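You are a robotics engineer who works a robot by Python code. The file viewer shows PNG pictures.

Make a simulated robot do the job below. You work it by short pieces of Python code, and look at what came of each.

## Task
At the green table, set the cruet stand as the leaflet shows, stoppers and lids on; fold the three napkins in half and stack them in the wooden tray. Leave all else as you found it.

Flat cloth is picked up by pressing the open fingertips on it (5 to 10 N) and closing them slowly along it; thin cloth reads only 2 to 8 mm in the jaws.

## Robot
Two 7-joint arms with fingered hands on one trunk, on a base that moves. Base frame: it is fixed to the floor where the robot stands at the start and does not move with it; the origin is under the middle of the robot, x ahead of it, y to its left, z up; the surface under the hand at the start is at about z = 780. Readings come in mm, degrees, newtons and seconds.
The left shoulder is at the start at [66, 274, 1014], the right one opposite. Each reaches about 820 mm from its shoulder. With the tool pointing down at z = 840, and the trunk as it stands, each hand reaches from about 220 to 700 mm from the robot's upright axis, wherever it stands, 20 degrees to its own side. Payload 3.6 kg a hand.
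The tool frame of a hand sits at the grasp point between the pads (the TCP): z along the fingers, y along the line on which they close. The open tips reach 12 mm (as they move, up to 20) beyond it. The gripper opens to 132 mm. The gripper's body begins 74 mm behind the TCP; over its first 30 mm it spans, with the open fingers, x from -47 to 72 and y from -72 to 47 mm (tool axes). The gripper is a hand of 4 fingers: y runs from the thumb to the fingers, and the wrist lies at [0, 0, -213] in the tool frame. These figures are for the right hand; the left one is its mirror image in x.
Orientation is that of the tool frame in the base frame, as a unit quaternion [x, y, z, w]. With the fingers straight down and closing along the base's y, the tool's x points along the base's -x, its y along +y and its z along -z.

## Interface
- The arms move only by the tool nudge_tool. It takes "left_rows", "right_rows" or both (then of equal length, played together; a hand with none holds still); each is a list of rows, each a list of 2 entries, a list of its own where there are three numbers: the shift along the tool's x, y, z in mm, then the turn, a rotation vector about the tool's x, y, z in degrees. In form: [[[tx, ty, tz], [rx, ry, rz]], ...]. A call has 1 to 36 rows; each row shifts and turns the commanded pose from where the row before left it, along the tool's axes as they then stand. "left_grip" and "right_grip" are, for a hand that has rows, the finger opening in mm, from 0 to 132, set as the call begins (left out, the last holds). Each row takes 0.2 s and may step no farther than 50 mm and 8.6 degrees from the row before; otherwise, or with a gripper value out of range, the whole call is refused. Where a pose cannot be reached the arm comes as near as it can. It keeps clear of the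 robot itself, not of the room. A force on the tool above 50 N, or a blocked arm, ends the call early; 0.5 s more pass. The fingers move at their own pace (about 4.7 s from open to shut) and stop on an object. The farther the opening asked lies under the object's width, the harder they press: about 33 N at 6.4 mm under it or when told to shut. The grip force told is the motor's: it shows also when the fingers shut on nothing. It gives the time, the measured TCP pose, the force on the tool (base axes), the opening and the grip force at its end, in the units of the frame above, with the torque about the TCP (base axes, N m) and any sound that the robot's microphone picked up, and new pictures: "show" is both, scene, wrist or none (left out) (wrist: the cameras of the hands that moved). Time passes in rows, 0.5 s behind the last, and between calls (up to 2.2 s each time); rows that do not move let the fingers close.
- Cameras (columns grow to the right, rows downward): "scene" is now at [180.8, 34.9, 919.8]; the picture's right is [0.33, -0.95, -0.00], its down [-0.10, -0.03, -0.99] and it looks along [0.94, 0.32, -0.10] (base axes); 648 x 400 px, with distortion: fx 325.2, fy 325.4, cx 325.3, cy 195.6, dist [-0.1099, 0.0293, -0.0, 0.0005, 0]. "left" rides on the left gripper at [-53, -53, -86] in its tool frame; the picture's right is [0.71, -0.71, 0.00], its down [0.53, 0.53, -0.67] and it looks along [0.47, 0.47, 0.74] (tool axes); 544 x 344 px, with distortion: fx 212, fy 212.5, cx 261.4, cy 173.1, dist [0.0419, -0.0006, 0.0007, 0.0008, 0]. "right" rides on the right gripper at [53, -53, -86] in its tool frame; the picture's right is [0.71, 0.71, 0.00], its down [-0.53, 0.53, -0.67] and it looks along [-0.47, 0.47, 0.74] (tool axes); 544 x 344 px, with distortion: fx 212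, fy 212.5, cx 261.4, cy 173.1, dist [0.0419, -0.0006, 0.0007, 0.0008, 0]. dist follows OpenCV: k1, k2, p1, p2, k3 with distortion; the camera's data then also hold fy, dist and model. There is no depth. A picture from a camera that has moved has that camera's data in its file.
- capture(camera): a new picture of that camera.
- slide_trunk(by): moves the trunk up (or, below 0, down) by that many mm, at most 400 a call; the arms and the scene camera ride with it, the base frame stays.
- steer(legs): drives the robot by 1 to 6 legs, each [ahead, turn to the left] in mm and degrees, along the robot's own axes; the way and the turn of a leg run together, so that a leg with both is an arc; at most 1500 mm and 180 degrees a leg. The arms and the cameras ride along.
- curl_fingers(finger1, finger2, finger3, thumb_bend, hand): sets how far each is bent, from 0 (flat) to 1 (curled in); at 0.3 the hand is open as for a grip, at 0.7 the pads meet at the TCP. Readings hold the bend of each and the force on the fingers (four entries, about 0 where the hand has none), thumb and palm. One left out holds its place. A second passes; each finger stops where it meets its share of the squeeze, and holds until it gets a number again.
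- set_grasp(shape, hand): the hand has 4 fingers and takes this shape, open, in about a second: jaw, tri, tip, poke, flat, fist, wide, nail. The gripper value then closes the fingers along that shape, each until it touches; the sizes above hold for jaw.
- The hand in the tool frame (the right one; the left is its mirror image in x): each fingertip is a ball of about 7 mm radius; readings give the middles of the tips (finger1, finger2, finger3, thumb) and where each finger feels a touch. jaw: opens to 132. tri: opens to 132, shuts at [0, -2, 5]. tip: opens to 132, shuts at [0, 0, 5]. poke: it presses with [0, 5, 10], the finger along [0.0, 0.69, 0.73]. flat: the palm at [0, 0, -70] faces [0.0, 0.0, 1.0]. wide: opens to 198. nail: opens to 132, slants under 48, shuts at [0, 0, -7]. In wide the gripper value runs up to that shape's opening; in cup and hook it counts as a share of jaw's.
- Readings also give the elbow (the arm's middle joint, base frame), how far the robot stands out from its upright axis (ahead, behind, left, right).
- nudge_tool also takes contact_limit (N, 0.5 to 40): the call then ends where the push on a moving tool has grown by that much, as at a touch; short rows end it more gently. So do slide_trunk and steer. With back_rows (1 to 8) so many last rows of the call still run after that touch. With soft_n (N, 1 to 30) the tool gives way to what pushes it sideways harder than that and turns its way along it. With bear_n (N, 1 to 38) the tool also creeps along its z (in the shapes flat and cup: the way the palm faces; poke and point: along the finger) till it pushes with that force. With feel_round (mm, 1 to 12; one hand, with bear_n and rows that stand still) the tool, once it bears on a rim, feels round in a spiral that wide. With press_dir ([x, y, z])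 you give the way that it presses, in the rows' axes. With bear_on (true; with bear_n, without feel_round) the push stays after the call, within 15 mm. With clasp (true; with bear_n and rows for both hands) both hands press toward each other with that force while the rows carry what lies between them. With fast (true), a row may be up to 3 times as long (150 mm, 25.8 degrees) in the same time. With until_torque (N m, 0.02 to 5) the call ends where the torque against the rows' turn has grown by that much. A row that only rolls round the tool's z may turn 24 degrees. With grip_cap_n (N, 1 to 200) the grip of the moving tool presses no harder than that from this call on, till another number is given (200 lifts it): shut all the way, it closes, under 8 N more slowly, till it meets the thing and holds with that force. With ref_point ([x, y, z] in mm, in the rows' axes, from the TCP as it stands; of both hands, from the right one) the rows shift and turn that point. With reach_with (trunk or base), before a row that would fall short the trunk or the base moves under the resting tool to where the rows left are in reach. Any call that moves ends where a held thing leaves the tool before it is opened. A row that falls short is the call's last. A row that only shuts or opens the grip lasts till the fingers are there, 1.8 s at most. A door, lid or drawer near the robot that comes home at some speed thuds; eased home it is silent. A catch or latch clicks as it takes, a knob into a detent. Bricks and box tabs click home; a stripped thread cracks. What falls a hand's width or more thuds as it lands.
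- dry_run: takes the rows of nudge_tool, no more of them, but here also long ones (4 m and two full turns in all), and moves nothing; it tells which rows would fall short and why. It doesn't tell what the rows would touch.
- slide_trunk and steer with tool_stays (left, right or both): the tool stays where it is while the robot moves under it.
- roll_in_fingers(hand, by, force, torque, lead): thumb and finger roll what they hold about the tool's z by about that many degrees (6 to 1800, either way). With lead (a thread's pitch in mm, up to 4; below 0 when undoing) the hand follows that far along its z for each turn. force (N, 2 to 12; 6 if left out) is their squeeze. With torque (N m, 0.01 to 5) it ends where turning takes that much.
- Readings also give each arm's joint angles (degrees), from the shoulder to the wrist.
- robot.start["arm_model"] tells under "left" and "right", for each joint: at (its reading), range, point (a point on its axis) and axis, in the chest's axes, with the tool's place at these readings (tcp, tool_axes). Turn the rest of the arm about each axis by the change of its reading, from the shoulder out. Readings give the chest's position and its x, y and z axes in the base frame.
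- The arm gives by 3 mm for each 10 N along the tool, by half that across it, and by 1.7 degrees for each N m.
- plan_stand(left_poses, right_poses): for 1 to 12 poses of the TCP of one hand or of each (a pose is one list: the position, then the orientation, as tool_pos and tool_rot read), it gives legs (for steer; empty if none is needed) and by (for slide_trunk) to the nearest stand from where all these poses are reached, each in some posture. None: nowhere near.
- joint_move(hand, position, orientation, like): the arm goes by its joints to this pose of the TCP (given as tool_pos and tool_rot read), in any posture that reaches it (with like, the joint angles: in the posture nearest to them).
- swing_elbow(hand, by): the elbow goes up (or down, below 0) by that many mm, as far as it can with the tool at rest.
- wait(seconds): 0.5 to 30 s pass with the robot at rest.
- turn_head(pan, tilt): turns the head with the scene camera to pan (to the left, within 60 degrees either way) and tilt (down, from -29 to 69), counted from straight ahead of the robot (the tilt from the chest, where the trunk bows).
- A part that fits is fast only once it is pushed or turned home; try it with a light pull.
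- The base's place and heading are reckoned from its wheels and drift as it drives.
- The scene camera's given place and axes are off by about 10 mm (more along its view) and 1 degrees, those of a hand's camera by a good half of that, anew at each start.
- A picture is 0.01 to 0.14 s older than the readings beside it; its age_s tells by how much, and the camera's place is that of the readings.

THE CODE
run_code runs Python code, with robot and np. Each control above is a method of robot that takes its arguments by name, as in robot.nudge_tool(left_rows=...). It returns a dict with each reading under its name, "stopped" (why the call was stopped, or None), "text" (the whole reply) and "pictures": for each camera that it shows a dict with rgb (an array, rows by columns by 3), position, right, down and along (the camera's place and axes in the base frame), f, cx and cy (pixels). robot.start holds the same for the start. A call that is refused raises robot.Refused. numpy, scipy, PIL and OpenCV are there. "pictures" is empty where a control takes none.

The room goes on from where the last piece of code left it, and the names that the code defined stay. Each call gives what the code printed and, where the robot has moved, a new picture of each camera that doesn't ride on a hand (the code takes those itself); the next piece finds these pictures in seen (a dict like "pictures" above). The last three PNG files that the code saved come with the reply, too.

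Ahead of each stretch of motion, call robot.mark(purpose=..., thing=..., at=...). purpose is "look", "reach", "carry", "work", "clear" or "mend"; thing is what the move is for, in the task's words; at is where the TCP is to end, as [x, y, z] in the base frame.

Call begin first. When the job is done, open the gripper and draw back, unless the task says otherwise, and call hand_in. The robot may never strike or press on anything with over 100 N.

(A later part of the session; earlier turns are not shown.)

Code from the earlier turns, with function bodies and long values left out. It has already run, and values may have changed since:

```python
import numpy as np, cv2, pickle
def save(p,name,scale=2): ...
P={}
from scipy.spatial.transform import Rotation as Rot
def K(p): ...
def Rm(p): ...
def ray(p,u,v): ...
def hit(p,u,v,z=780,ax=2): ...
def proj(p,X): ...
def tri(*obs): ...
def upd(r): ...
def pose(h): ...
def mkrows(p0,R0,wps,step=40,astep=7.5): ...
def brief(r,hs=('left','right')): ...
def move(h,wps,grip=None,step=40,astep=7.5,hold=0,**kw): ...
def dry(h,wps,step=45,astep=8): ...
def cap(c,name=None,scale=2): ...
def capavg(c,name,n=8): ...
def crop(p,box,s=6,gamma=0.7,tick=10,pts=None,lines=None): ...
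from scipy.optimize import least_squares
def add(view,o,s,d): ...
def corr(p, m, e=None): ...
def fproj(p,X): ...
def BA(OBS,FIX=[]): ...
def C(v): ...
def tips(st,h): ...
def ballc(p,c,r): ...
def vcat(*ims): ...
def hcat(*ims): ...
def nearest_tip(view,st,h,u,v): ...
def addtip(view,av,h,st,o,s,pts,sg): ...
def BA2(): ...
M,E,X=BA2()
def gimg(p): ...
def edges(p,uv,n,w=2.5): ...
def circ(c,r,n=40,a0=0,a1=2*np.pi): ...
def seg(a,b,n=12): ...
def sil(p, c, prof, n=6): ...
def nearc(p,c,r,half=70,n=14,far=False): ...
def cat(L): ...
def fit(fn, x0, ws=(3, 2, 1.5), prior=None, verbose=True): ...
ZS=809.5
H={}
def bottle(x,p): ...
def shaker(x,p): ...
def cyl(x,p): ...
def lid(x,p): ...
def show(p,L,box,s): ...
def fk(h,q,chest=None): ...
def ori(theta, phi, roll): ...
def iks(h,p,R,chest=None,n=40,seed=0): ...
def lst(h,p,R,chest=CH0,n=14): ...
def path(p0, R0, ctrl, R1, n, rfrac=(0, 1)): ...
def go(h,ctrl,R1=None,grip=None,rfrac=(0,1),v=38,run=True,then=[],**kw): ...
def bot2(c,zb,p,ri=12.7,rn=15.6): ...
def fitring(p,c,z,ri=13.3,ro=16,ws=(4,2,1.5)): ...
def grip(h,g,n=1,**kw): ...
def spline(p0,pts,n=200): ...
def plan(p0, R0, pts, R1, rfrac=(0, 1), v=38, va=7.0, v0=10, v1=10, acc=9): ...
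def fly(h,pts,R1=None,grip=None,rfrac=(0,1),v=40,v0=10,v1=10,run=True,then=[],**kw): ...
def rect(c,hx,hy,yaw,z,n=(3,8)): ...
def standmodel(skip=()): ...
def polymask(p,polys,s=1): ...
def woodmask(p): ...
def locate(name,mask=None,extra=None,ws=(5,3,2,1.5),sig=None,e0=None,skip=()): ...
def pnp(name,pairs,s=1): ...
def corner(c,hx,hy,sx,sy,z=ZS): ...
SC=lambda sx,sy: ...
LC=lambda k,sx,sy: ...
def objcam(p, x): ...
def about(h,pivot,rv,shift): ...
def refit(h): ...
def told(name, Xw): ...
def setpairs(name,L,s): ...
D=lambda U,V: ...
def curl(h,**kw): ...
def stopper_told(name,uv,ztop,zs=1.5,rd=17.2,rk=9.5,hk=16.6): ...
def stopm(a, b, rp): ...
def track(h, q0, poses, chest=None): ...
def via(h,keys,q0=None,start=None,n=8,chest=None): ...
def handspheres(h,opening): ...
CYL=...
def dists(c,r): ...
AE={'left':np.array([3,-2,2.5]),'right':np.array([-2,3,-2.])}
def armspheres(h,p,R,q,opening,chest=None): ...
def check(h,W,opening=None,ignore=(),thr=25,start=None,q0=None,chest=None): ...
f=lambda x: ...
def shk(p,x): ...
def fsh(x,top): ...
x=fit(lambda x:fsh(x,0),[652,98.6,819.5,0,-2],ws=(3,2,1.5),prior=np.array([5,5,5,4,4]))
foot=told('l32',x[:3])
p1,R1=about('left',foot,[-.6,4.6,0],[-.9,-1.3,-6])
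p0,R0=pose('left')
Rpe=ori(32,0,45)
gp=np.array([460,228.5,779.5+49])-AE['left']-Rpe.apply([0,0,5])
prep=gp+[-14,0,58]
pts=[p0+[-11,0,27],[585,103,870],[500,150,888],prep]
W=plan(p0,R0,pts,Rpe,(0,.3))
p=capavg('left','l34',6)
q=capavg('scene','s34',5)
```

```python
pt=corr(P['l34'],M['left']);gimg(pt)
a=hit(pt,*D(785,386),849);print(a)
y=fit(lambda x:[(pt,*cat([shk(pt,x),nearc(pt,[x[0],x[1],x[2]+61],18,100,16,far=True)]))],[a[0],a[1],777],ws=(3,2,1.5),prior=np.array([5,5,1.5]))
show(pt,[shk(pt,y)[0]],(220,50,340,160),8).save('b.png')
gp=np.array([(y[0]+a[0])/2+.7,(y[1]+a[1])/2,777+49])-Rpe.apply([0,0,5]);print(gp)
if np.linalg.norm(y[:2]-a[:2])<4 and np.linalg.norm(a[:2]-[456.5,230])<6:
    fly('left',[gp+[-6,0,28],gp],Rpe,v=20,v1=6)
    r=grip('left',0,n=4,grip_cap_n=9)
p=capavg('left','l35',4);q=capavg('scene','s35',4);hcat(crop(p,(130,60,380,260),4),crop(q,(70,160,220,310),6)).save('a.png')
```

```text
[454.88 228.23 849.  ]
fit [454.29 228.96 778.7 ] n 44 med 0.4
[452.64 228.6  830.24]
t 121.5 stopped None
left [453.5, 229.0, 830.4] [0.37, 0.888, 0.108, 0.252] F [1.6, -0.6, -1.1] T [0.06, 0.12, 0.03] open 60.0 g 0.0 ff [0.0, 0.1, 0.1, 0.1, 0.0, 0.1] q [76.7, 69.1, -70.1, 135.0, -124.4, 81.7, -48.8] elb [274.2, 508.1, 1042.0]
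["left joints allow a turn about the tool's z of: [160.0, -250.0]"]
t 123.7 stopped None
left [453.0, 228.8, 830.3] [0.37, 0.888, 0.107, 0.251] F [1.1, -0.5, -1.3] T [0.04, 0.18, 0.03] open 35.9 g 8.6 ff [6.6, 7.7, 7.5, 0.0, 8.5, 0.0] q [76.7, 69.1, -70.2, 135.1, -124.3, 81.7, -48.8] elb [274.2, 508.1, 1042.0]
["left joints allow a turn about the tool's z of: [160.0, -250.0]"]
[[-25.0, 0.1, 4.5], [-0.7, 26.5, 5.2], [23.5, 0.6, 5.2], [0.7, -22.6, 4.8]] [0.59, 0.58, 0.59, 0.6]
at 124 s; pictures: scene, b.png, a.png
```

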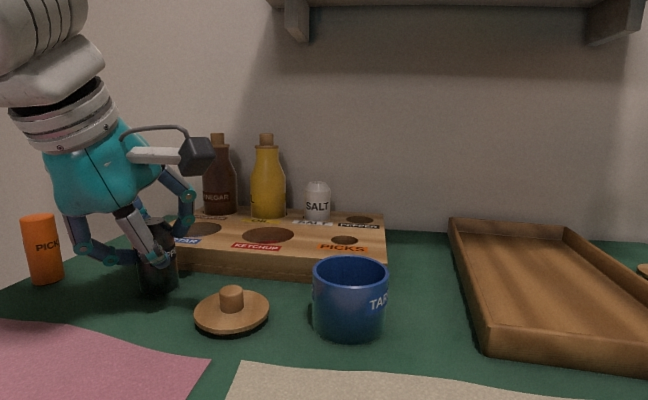

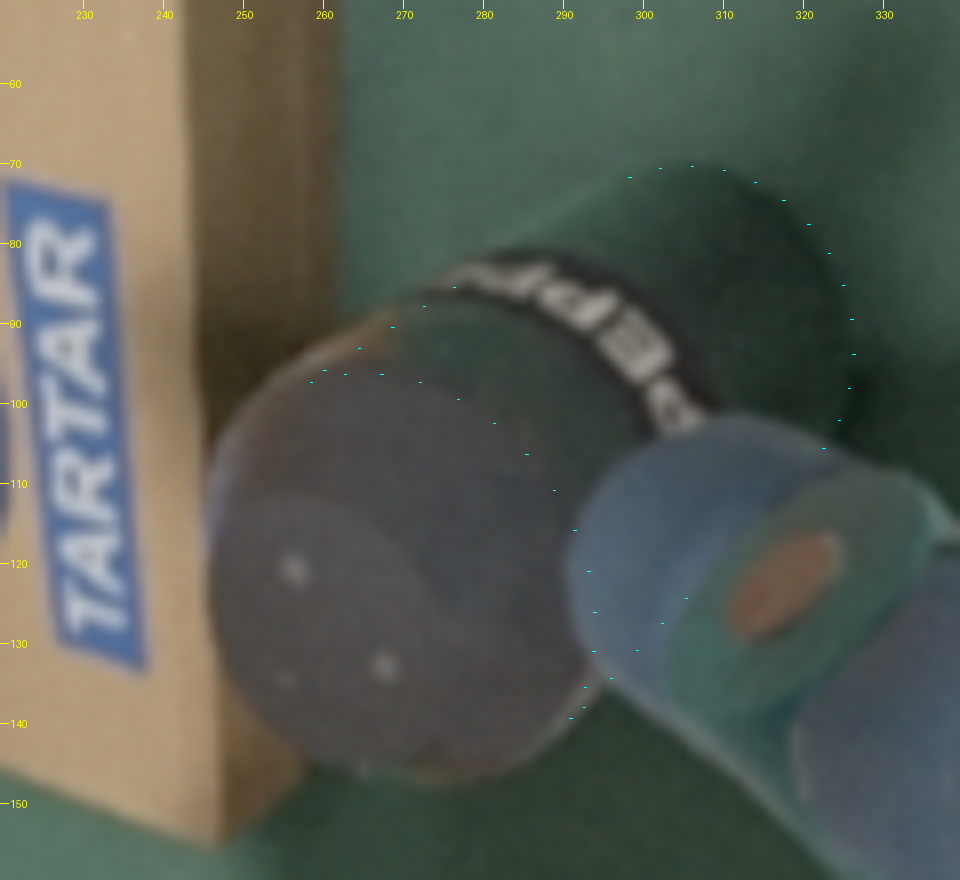

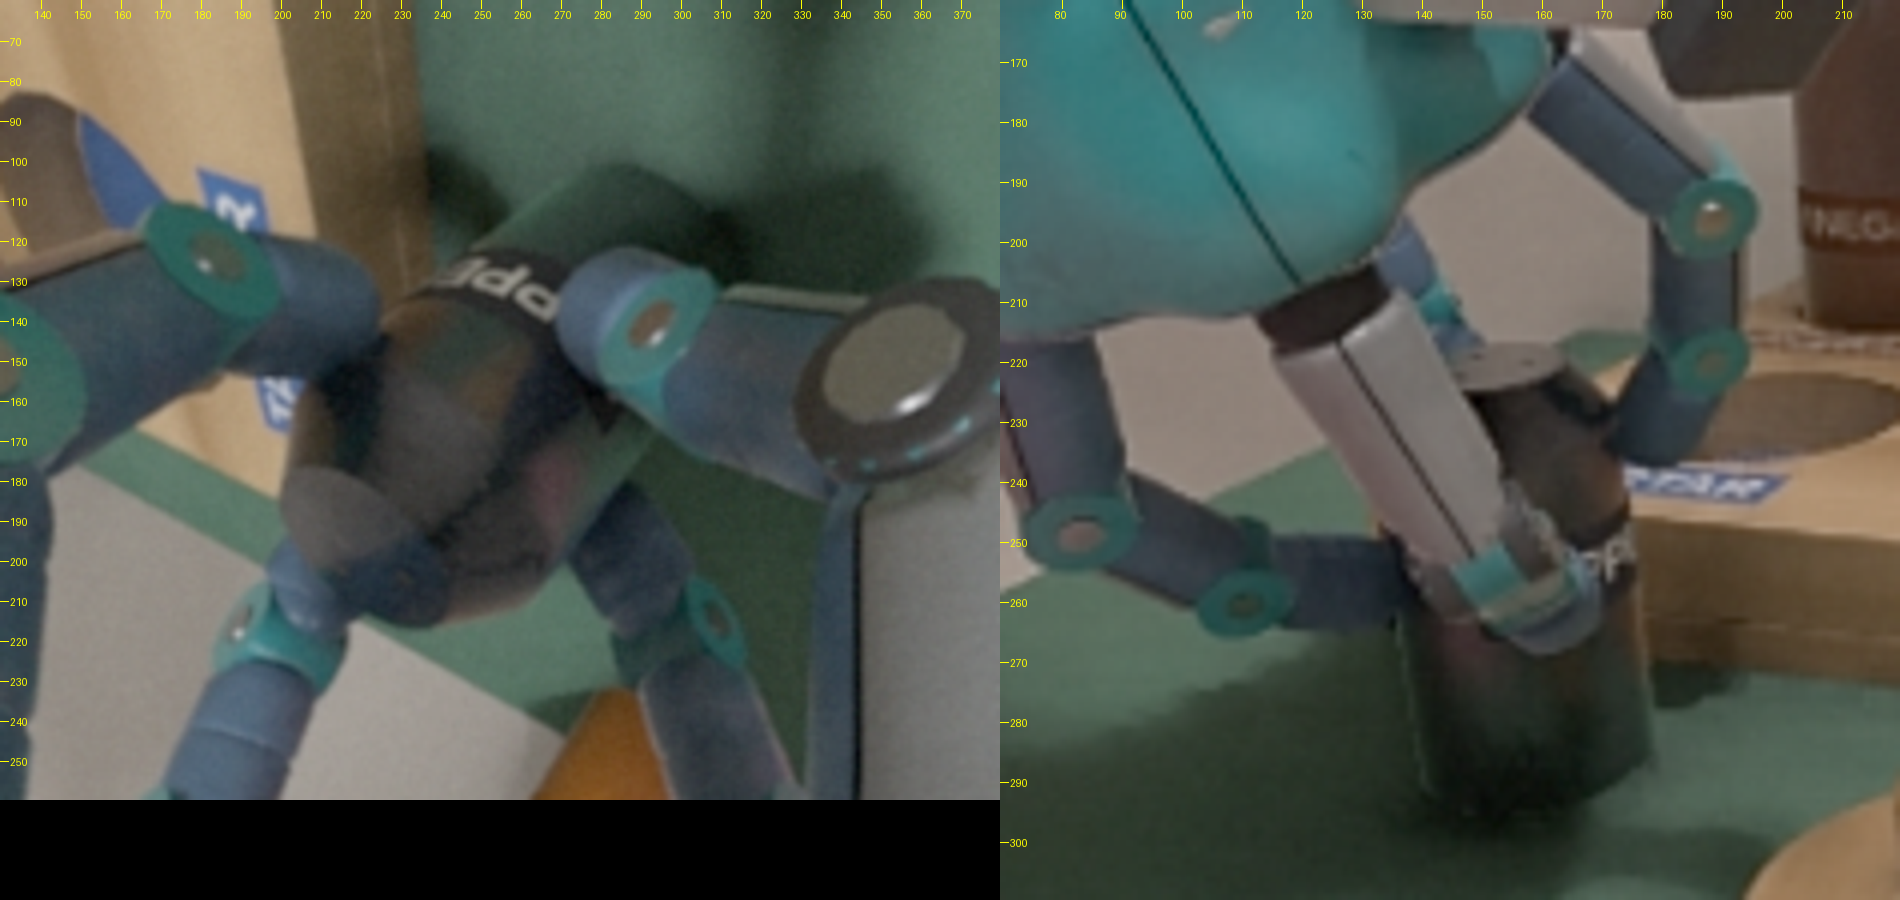

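```python
p0,R0=pose('left');CYL.pop('pep')
Rpb=ori(29,-15,45);ovp=np.array([646.8,36.7,868.])
pts2=[p0+[0,-3,38],[500,150,876],[585,45,872],ovp]
W=plan(p0,R0,pts2,Rpb,v1=7);q=check('left',W,36,thr=30)
robot.mark(purpose="carry",thing="pepper",at=list(ovp-[0,0,29]))
r=move('left',W,astep=8.55)
p=capavg('left','l36',8);q=capavg('scene','s36',5);crop(p,(0,0,544,344),3).save('a.png');crop(q,(280,110,440,260),8).save('b.png')
```

```text
12 rows; ikerr 0.0 q [  93.   27.  -70.   68. -111.   72.  -88.] {'sal': (10.2, 'finger', 11), 'shelf': (14.2, 'wrist', 8), 'wall': (24.2, 'finger', 11)}
t 126.6 stopped None
left [648.4, 37.6, 870.1] [0.48, 0.84, 0.068, 0.244] F [1.6, -0.2, -1.9] T [0.01, 0.16, -0.02] open 36.3 g 9.4 ff [6.7, 8.9, 7.3, 0.0, 8.9, 0.0] q [93.9, 27.9, -70.8, 68.5, -111.0, 72.0, -87.1] elb [374.9, 296.9, 1045.8]
["left joints allow a turn about the tool's z of: [80.0, -280.0]"]
at 127 s; pictures: scene, a.png, b.png
```

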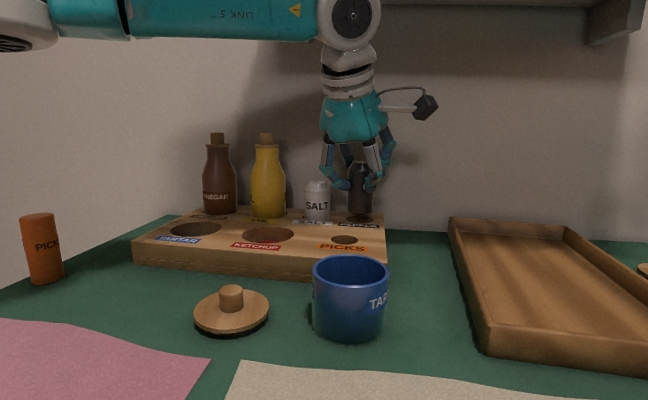

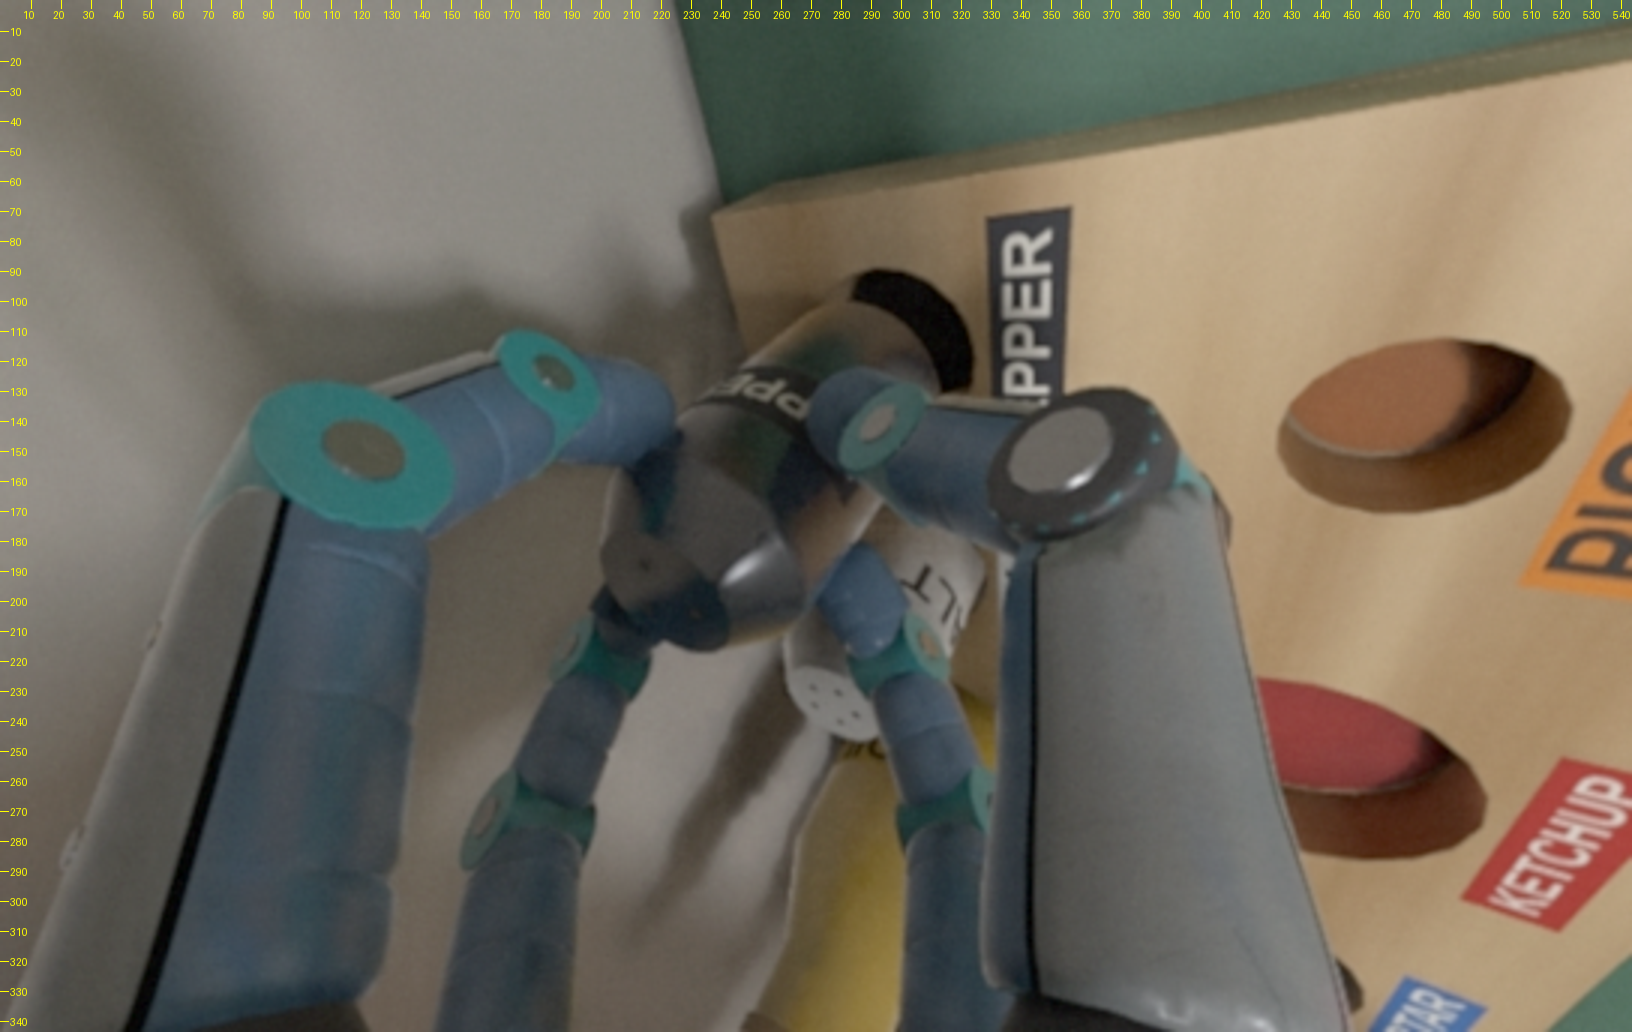

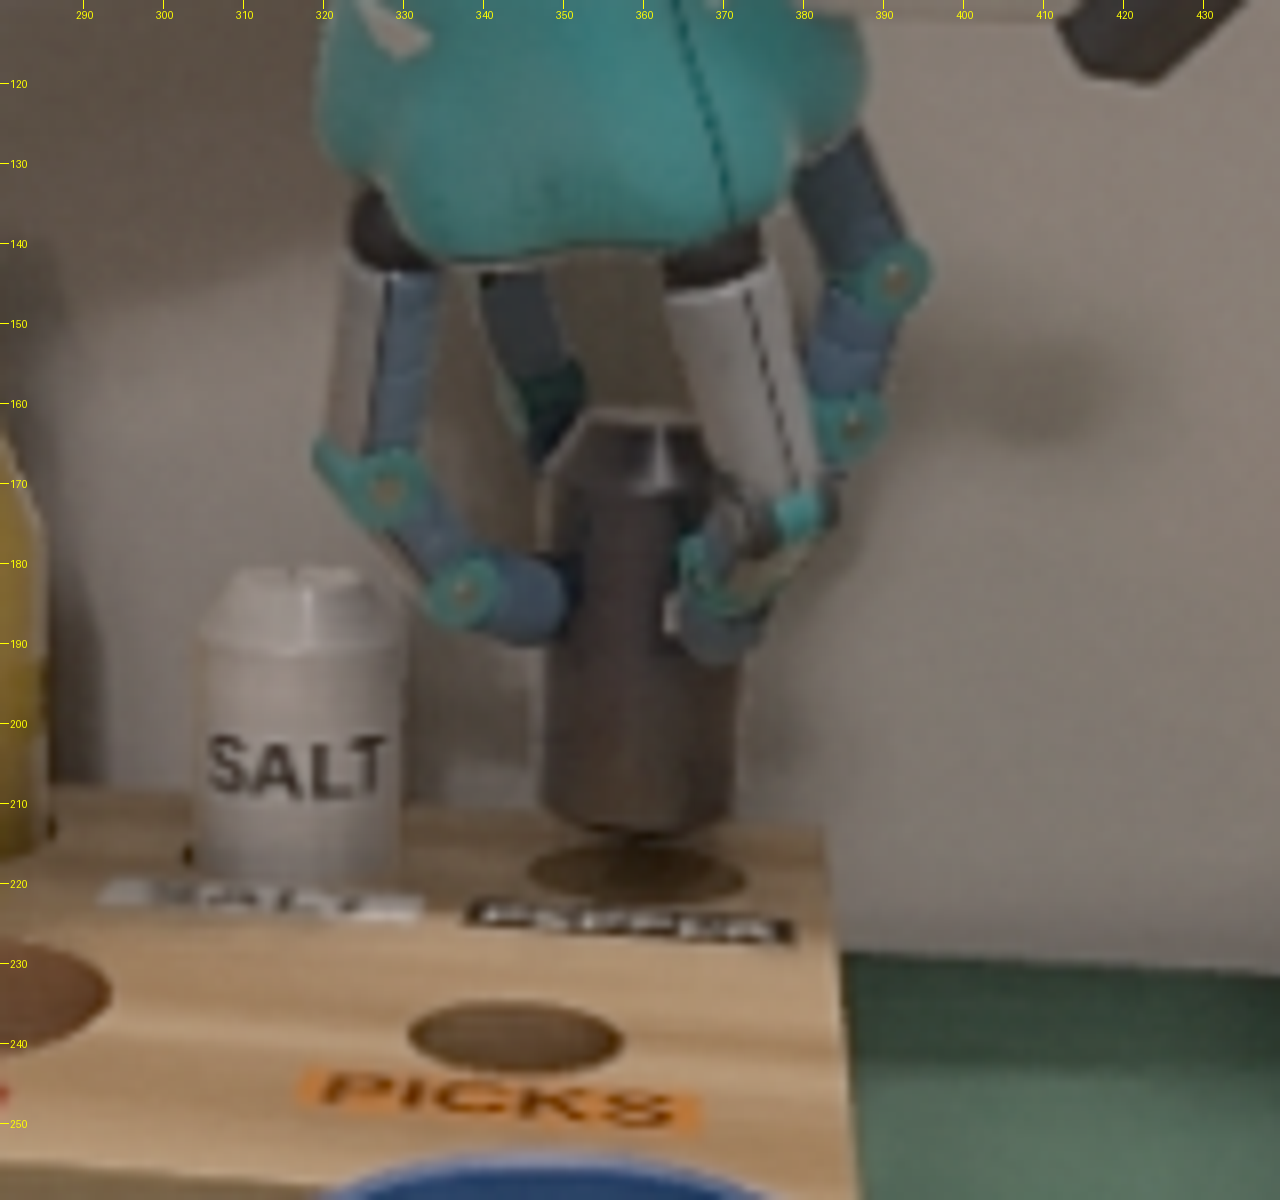

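```python
SM4=[[(600,400),(725,400),(725,650),(600,650)],[(740,400),(865,400),(865,660),(740,660)],[(900,500),(995,500),(995,665),(900,665)],[(930,750),(1175,750),(1175,1030),(930,1030)]]
hs=locate('s36',polymask(P['s36'],SM4+[[(1025,400),(1130,400),(1130,648),(1025,648)]],3),ws=(2,1.5));hs.pop('mask')
e0=setpairs('l36',[(SC(1,-1),(711,213)),(LC('P',1,-1),(986,217)),(LC('P',-1,-1),(1072,206)),(LC('K',1,-1),(1561,757)),(LC('K',1,1),(1460,898)),(LC('K',-1,1),(1559,933)),(LC('T',1,-1),(1406,975)),(LC('T',-1,-1),(1488,1005))],3)
FM=[[(0,1032),(240,400),(500,320),(700,380),(840,290),(950,370),(1200,370),(1250,500),(1360,1032)]]
hl=locate('l36',polymask(P['l36'],FM,3),e0=e0,ws=(2,1.5),skip=('hO','hV','O','V','S','hS'));hl.pop('mask')
hv=fit(lambda x:[(hl,*nearc(hl,x[:3],19.5,55,24)),(hs,*nearc(hs,x[:3],19.5,100,24))],[*H['hP'][:2],ZS],ws=(2,1.5))
top=tri((hl,*D(663,589)),(hs,360.3,161.5));print(top)
x=fit(lambda x:fsh(x,0),[652,35,822,0,-1],ws=(3,2,1.5),prior=np.array([5,5,5,4,4]))
F=fsh(x,0);Rx=Rot.from_rotvec(np.radians([x[3],x[4],0]));hcat(show(hl,[Rx.apply(F[0][1])+x[:3],circ(hv,19.5)[0]],(190,70,350,230),6),show(hs,[Rx.apply(F[1][1])+x[:3],circ(hv,19.5)[0]],(333,150,388,230),12)).save('a.png')
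```

```text
fit [ 0.29  0.48 -0.82 -0.   -0.07 -0.09] n 346 med 0.19
pnp [ 2.79 -2.09  4.4  -0.13 -0.22  0.03] [ 0.32  0.16  0.7  -0.05 -1.87  0.44  2.95 -0.9   0.58  0.81 -2.1  -1.11  0.52  0.14 -1.52  0.73]
fit [ 4.2  -1.61  5.01 -0.42  0.34  0.13] n 139 med 0.24
fit [651.43  34.23 809.3 ] n 48 med 0.16
(array([654.82,  36.03, 892.04]), [array([-0.5,  1.4]), array([0.3, 0.4])])
fit [652.91  34.98 822.95   1.69  -1.62] n 91 med 0.32
at 127 s; pictures: a.png
```

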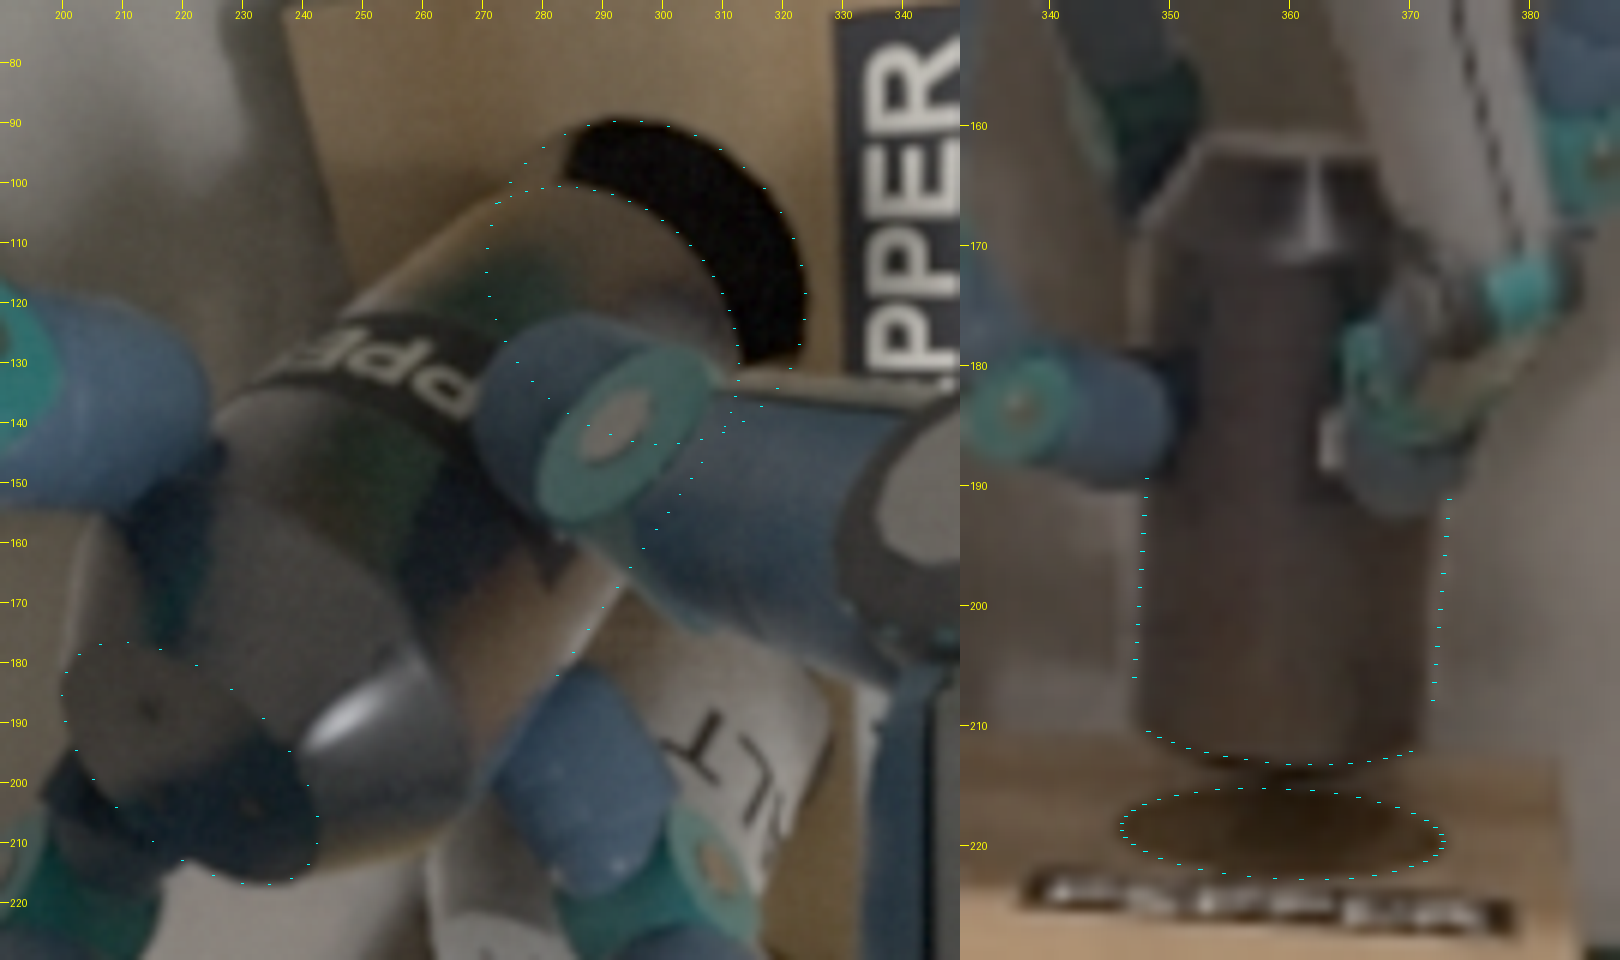

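```python
foot=told('l36',x[:3])
p1,R1=about('left',foot,[-.7,.5,0],[-1.3,-.9,-7])
robot.mark(purpose="carry",thing="pepper",at=list(p1-[0,0,24]))
r=move('left',[(p1,R1,4),(p1-[0,0,29],R1,4)],contact_limit=5,astep=2.5)
p=capavg('left','l37',3);q=capavg('scene','s37',3);hcat(crop(p,(190,70,350,230),6),crop(q,(300,140,400,240),9)).save('a.png')
```

```text
t 129.3 stopped stopped in row 10 (left hand): the force on the tool changed by as much as was asked; the commanded pose now lies on the row's line, as far along as the tool got
left [647.8, 37.3, 838.5] [0.48, 0.841, 0.06, 0.244] F [1.3, -0.1, -0.8] T [0.01, 0.12, -0.02] open 36.4 g 9.1 ff [6.9, 8.7, 7.7, 0.1, 9.2, 0.0] q [91.1, 27.3, -71.9, 68.6, -112.6, 69.1, -86.2] elb [375.0, 297.9, 1028.0]
["left joints allow a turn about the tool's z of: [90.0, -280.0]", "stopped in row 10 (left hand): the force on the tool changed by as much as was asked; the commanded pose now lies on the row's line, as far along as the tool got"]
at 129 s; pictures: scene, a.png
```

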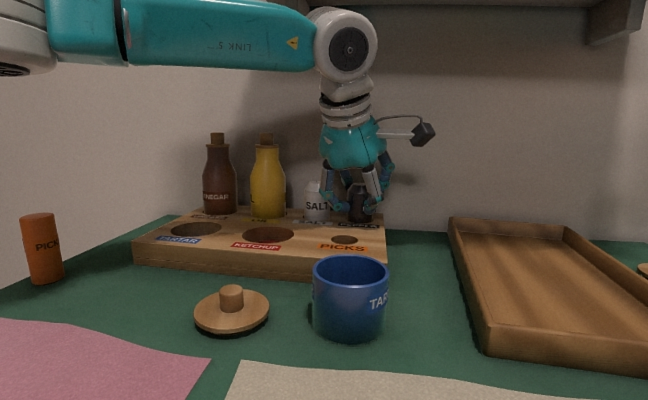

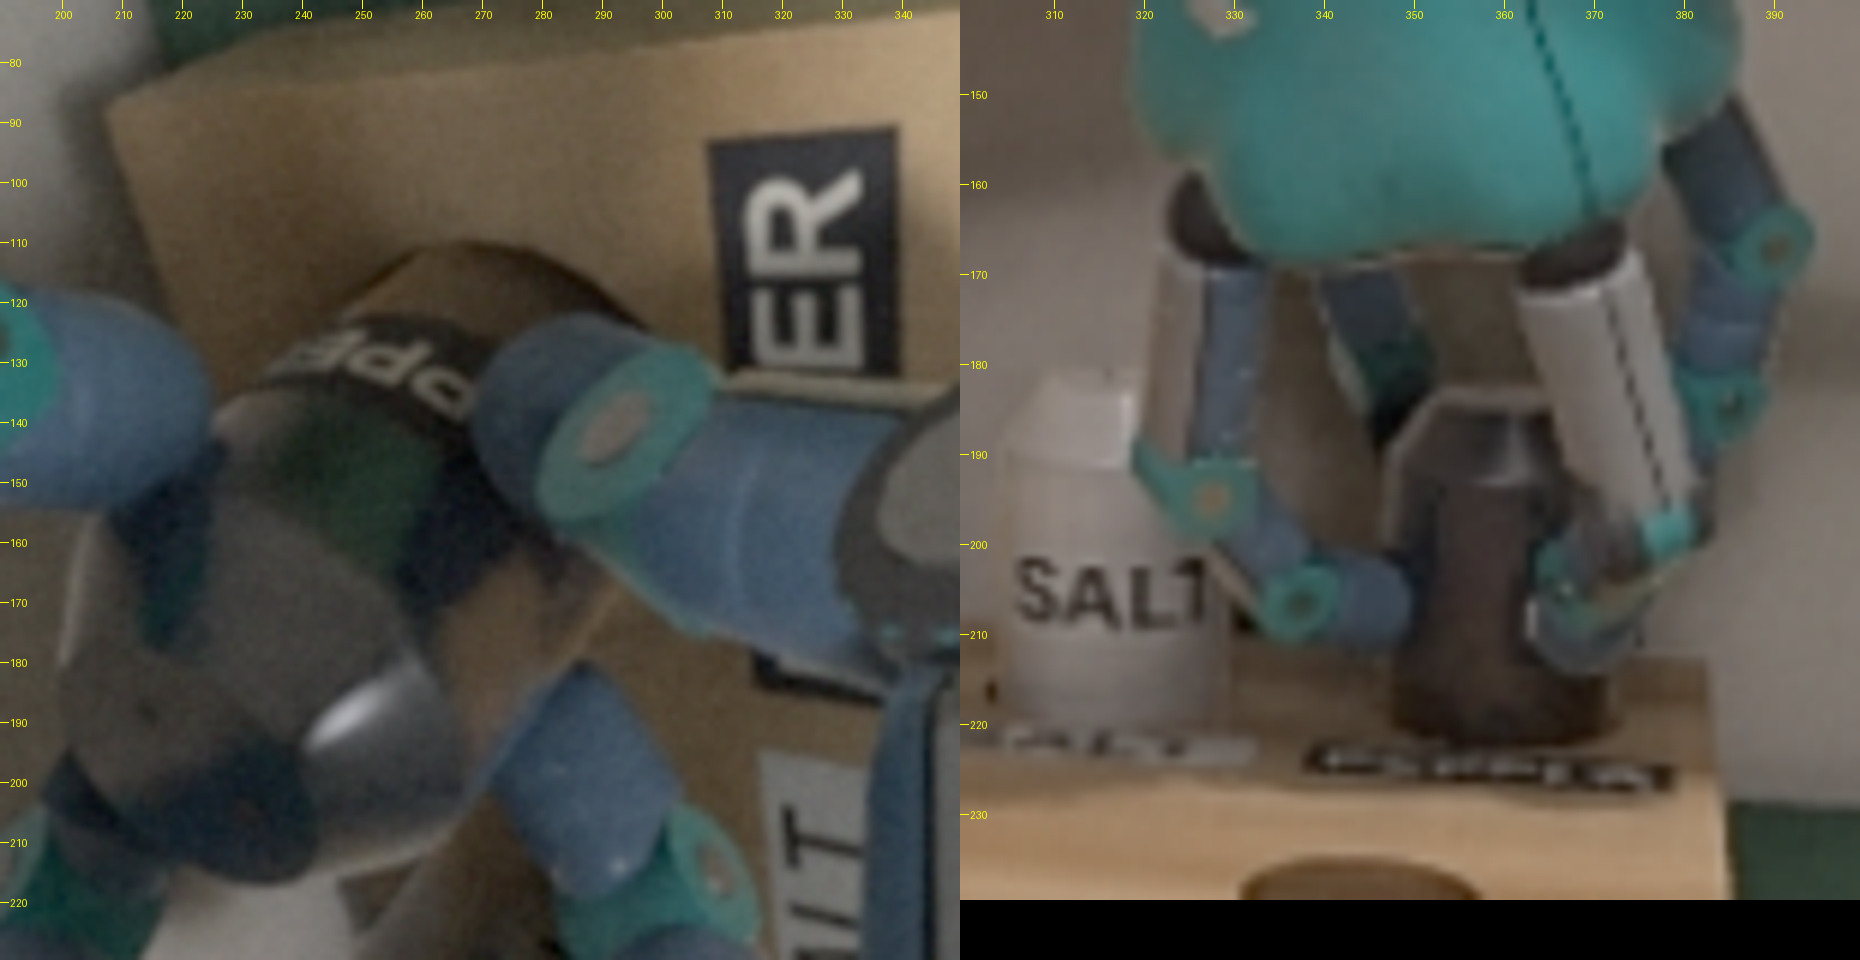

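```python
CYL['pep']=(651.4,34.5,18,861)
robot.mark(purpose="clear",thing="pepper",at=[635,37,866])
r=grip('left',54,n=3)
p0,R0=pose('left')
Rt=ori(12,-8,45)
gt=np.array([436.5,33,779.5+39])-AE['left']-Rt.apply([0,0,5]);pret=gt+[0,0,48]
pts=[p0+[-11,0,27],[585,36,868],[490,35,874],pret]
W=plan(p0,R0,pts,Rt,(.45,1));q=check('left',W[:4],62,thr=30);q=check('left',W,80,ignore=('sal','pep'),thr=30)
q=check('left',plan(pret,Rt,[gt],Rt),86,q0=q,thr=30)
Rt2=ori(10,-10,45);ovt=np.array([562.1,241.8,809.5+10+39])-AE['left']-Rt2.apply([0,0,5])
W2=plan(gt,Rt,[gt+[0,4,34],[445,140,866],[490,232,866],ovt],Rt2,v1=7);q=check('left',W2,60,ignore=('tar',),q0=q,thr=40)
check('left',[(ovt-[0,0,31],Rt2)],78,q0=q,thr=35)
```

```text
t 130.9 stopped None
left [647.2, 37.1, 837.9] [0.48, 0.841, 0.06, 0.244] F [1.5, 0.0, -1.1] T [-0.03, 0.14, -0.03] open 52.6 g 0.2 ff [0.0, 0.1, 0.0, 0.0, 0.0, 0.0] q [91.0, 27.3, -72.0, 68.7, -112.7, 69.0, -86.1] elb [375.1, 299.2, 1028.1]
["left joints allow a turn about the tool's z of: [90.0, -280.0]"]
[[-35.2, -0.5, 4.6], [0.6, 33.4, 5.9], [32.2, -0.1, 4.5], [0.8, -32.9, 5.4]] [0.54, 0.54, 0.54, 0.54]
4 rows; ikerr 0.0 q [  92.   34.  -71.   87. -113.   76.  -75.] {'sal': (7.4, 'finger', 0), 'pep': (9.7, 'finger', 2), 'stand': (15.6, 'finger', 0), 'shelf': (17.8, 'wrist', 3), 'wall': (18.2, 'finger', 0)}
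10 rows; ikerr 0.0 q [ 94.  34. -68. 107. -98.  92. -51.] {'stand': (12.5, 'finger', 0), 'wall': (13.2, 'finger', 0), 'shelf': (17.8, 'wrist', 3), 'tar': (24.3, 'finger', 6)}
4 rows; ikerr 0.0 q [  90.   33.  -72.  108. -103.   89.  -50.] {'tar': (12.5, 'finger', 3), 'stand': (23.2, 'finger', 3), 'table': (24.6, 'finger', 3), 'lid1': (29.9, 'finger', 3)}
12 rows; ikerr 0.0 q [ 84.  58. -66.  91. -94.  86. -94.] {'vin': (26.5, 'finger', 11), 'shelf': (32.0, 'wrist', 9), 'vinn': (32.4, 'finger', 11), 'stand': (36.0, 'finger', 0), 'table': (36.4, 'finger', 0), 'vink': (39.9, 'finger', 11)}
1 rows; ikerr 0.0 q [ 81.  57. -67.  92. -96.  83. -93.] {'stand': (5.4, 'finger', 0), 'vin': (21.3, 'finger', 0), 'vinn': (29.3, 'finger', 0), 'oil': (34.3, 'finger', 0)}
at 131 s; pictures: scene
```

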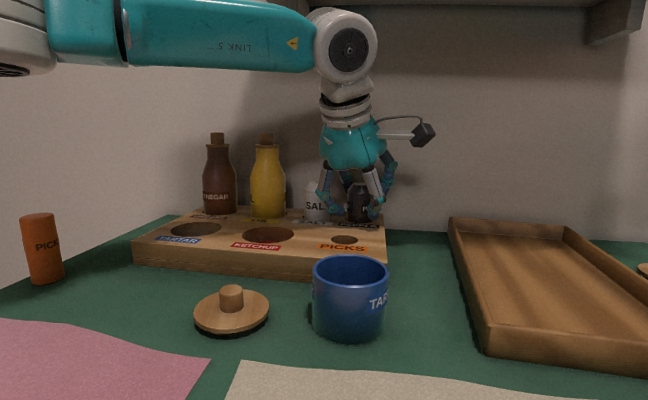

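```python
Rt=ori(10,-8,45);gt=np.array([436.5,33,779.5+40])-AE['left']-Rt.apply([0,0,5]);pret=gt+[0,0,48]
pts=[p0+[-11,0,27],[585,36,868],[490,35,874],pret]
robot.mark(purpose="reach",thing="tartar pot",at=list(gt))
r=fly('left',pts,Rt,rfrac=(.5,1),grip=84,v0=16)
p=capavg('left','l38',6);q=capavg('scene','s38',5);save(p,'a.png',3)
```

```text
t 133.1 stopped None
left [431.7, 35.9, 870.1] [0.447, 0.89, 0.028, 0.083] F [0.9, 0.1, -0.4] T [-0.01, 0.13, 0.0] open 83.8 g 0.1 ff [0.0, 0.1, 0.1, 0.1, 0.1, 0.0] q [94.1, 34.2, -67.9, 105.9, -95.5, 92.8, -52.8] elb [371.0, 329.0, 1058.8]
["left joints allow a turn about the tool's z of: [120.0, -230.0]"]
at 133 s; pictures: scene, a.png
```

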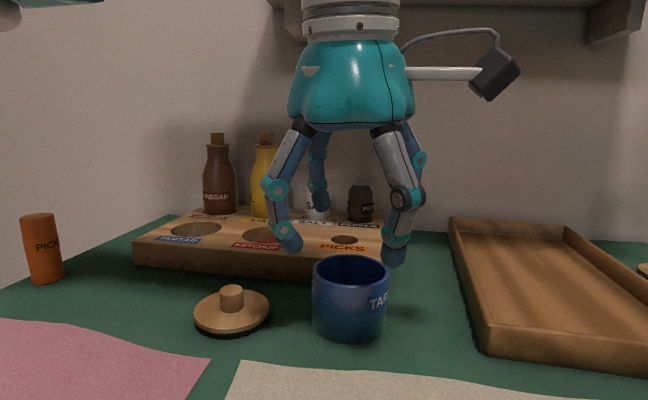

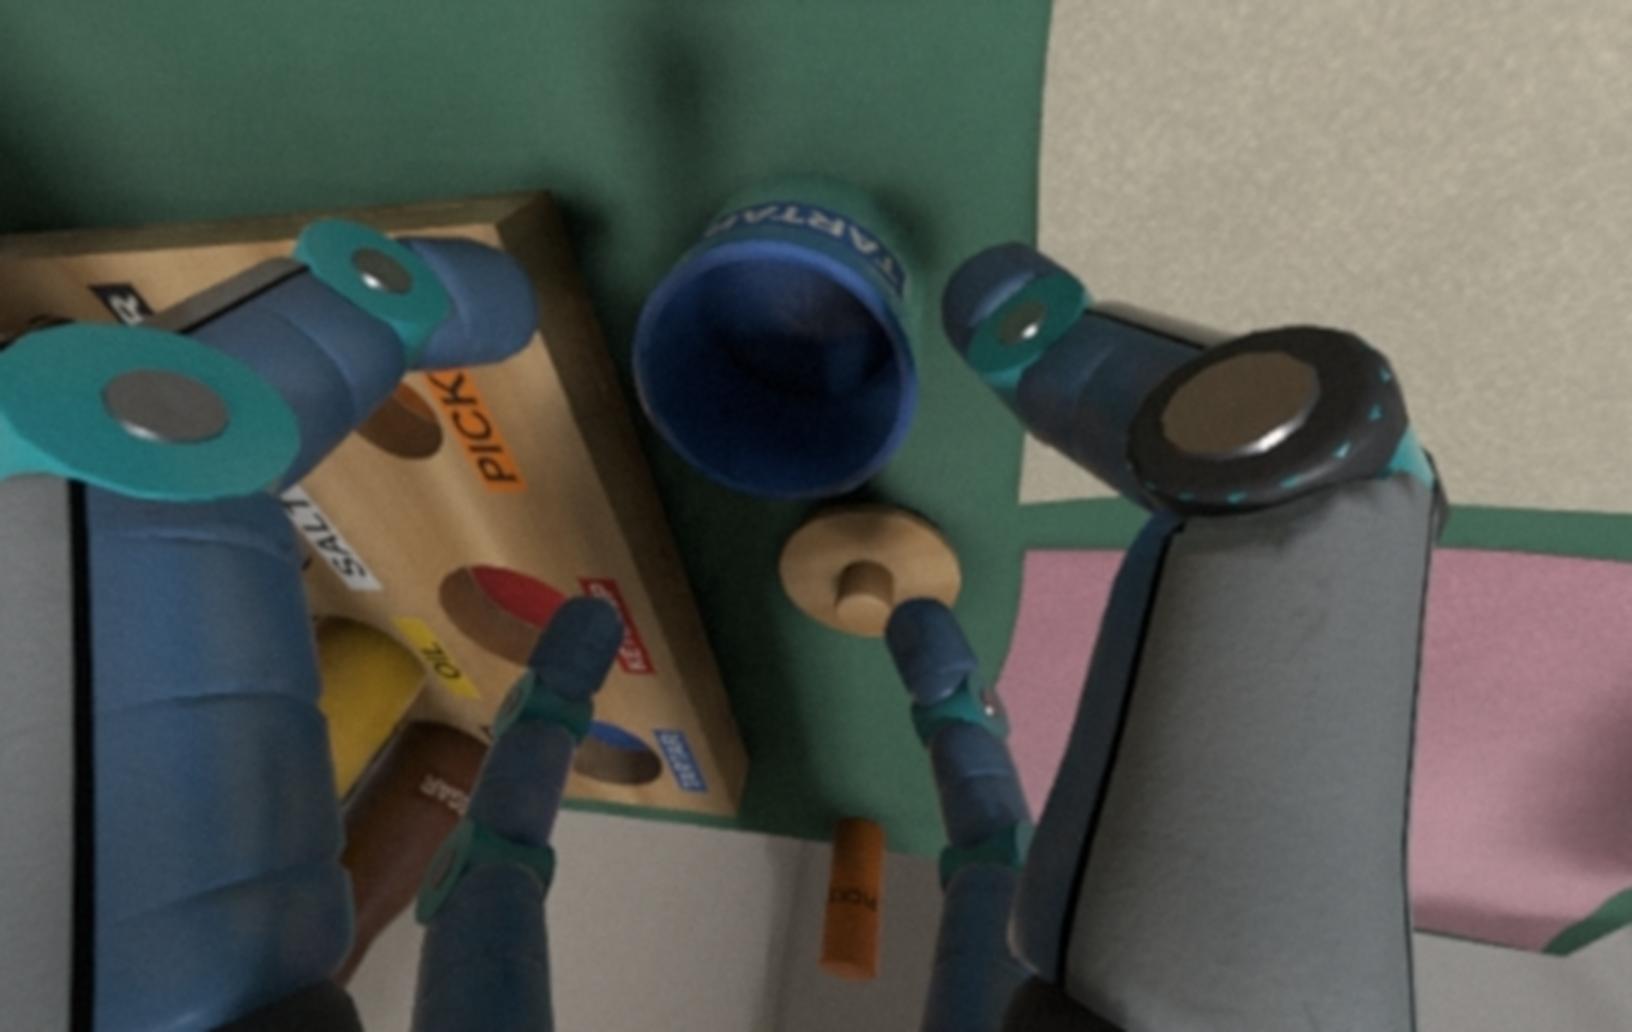

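```python
pt=corr(P['l38'],M['left']);gimg(pt)
def rimfit(p,pix,z,r=30,s=3):
    Q=np.array([hit(p,*((np.array(q)+.5)/s-.5),z) for q in pix])[:,:2]
    c=least_squares(lambda c:np.linalg.norm(Q-c[:2],axis=1)-c[2],[*Q.mean(0),r]).x;return c
c=rimfit(pt,[(634,350),(760,239),(917,385),(800,499),(690,462),(680,268),(860,270)],826.5);print(c)
gt=np.array([c[0]+.3,c[1],776.5+40])-Rt.apply([0,0,5]);print(gt)
if np.linalg.norm(c[:2]-[433,34.5])<5:
    fly('left',[gt],Rt,v=20,v1=6)
    r=grip('left',0,n=4,grip_cap_n=10)
p=capavg('left','l39',4);q=capavg('scene','s39',4);hcat(crop(p,(130,60,380,260),4),crop(q,(270,210,430,360),6)).save('a.png')
```

```text
[433.68  34.27  30.72]
[433.12  34.39 821.42]
t 134.4 stopped None
left [433.5, 34.0, 821.3] [0.443, 0.892, 0.028, 0.083] F [0.9, -0.1, -0.4] T [0.02, 0.13, 0.0] open 83.8 g 0.1 ff [0.0, 0.1, 0.1, 0.0, 0.0, 0.1] q [89.9, 32.6, -71.8, 105.7, -100.9, 89.2, -51.9] elb [370.8, 327.8, 1030.7]
["left joints allow a turn about the tool's z of: [120.0, -230.0]"]
t 136.5 stopped None
left [433.2, 34.1, 820.6] [0.443, 0.892, 0.028, 0.083] F [0.7, 0.0, -0.3] T [0.06, 0.14, 0.0] open 54.8 g 10.1 ff [7.8, 9.0, 8.4, 0.0, 8.7, 0.0] q [89.9, 32.6, -71.9, 105.7, -101.0, 89.2, -51.9] elb [370.8, 327.8, 1030.7]
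["left joints allow a turn about the tool's z of: [120.0, -230.0]"]
[[-34.3, -0.3, 5.2], [0.3, 36.0, 4.5], [35.2, 0.1, 4.2], [0.0, -33.5, 4.9]] [0.53, 0.52, 0.53, 0.54]
at 137 s; pictures: scene, a.png
```

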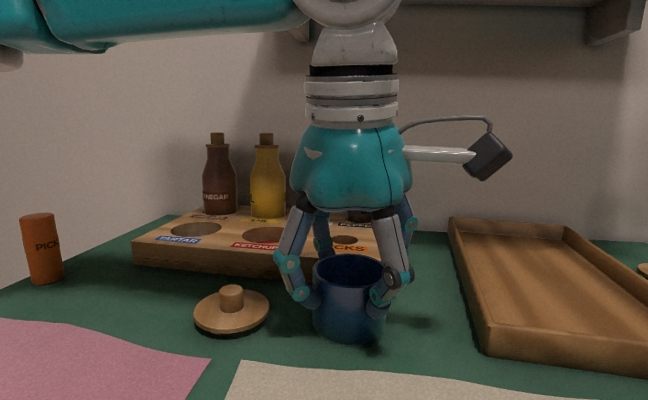

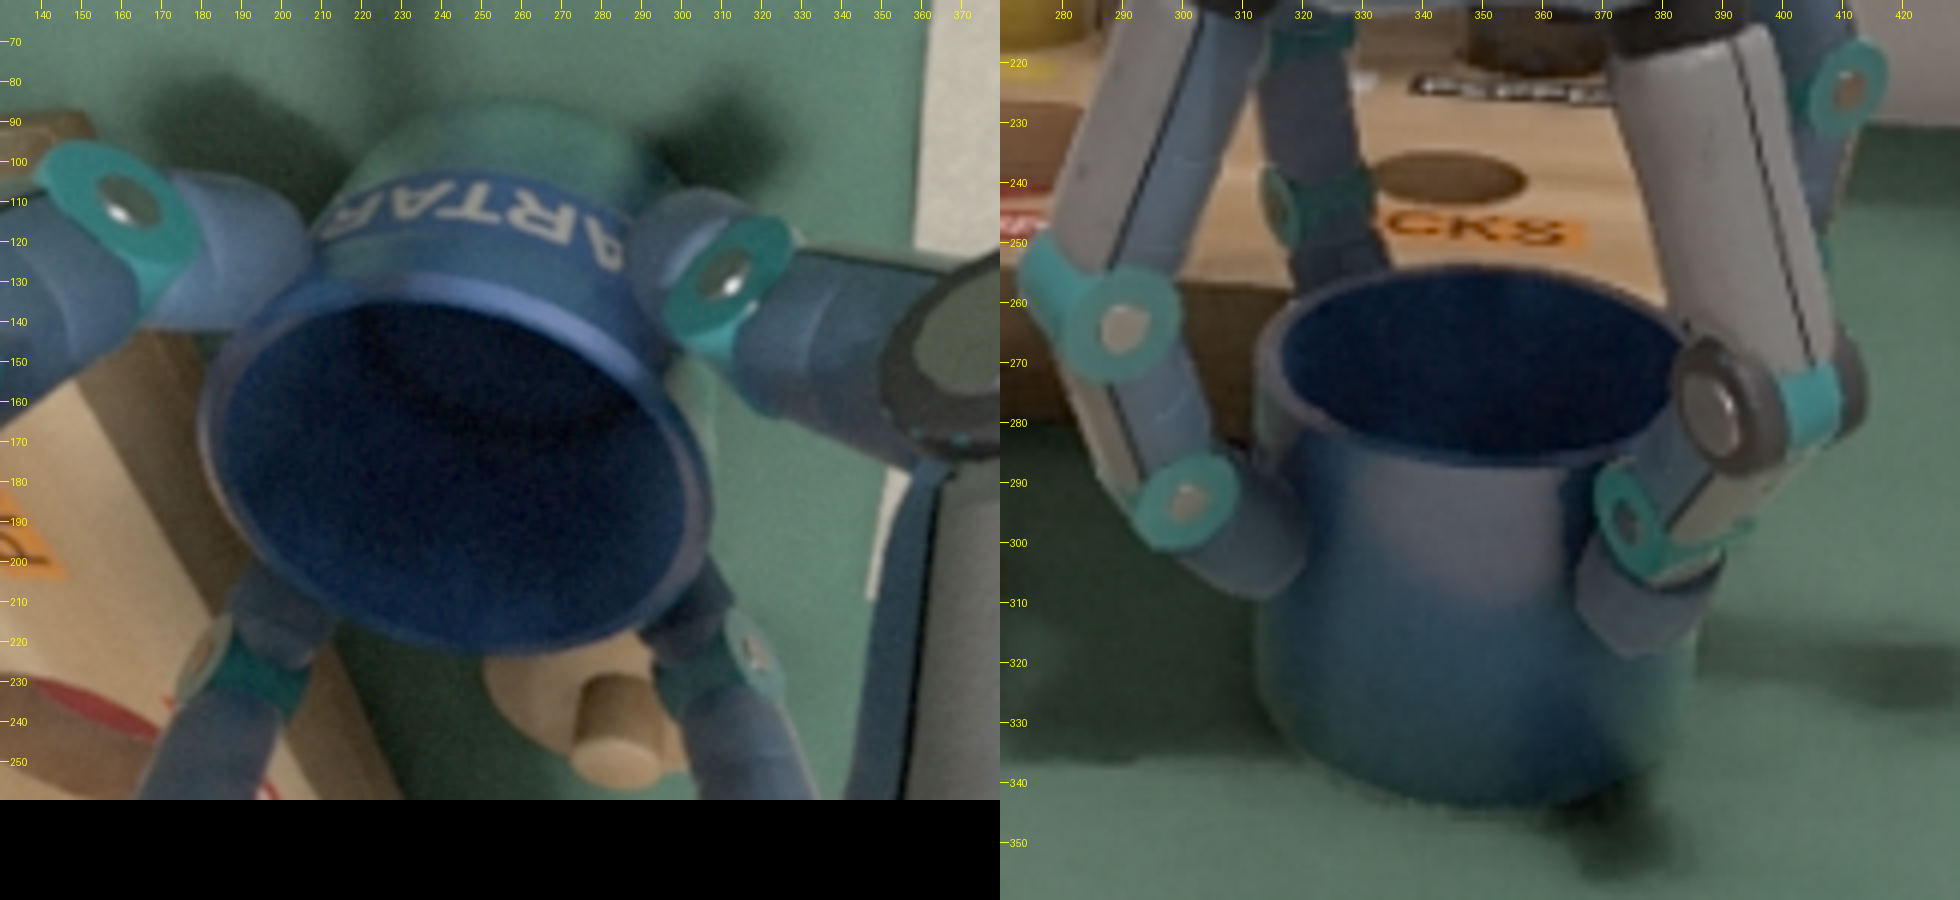

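```python
p0,R0=pose('left');CYL.pop('tar')
Rt2=ori(9,-10,45);ovt=np.array([562.1-4,241.8+1.3,861.])-np.r_[Rt2.apply([0,0,5])[:2],0]
robot.mark(purpose="carry",thing="tartar pot",at=list(ovt-[0,0,31]))
fly('left',[p0+[0,4,36],[445,140,866],[490,232,866],ovt],Rt2,v1=7)
p=capavg('left','l40',8);q=capavg('scene','s40',5);crop(p,(0,0,544,344),3).save('a.png');crop(q,(120,130,280,280),8).save('b.png')
```

```text
t 139.3 stopped None
left [557.9, 242.9, 861.1] [0.46, 0.885, 0.025, 0.072] F [0.4, -0.2, -1.2] T [0.03, 0.06, 0.0] open 54.8 g 10.3 ff [8.0, 8.8, 8.2, 0.1, 8.6, 0.0] q [84.2, 56.9, -64.8, 90.2, -93.7, 88.1, -94.1] elb [320.9, 452.9, 1049.0]
["left joints allow a turn about the tool's z of: [70.0, -270.0]"]
at 139 s; pictures: scene, a.png, b.png
```

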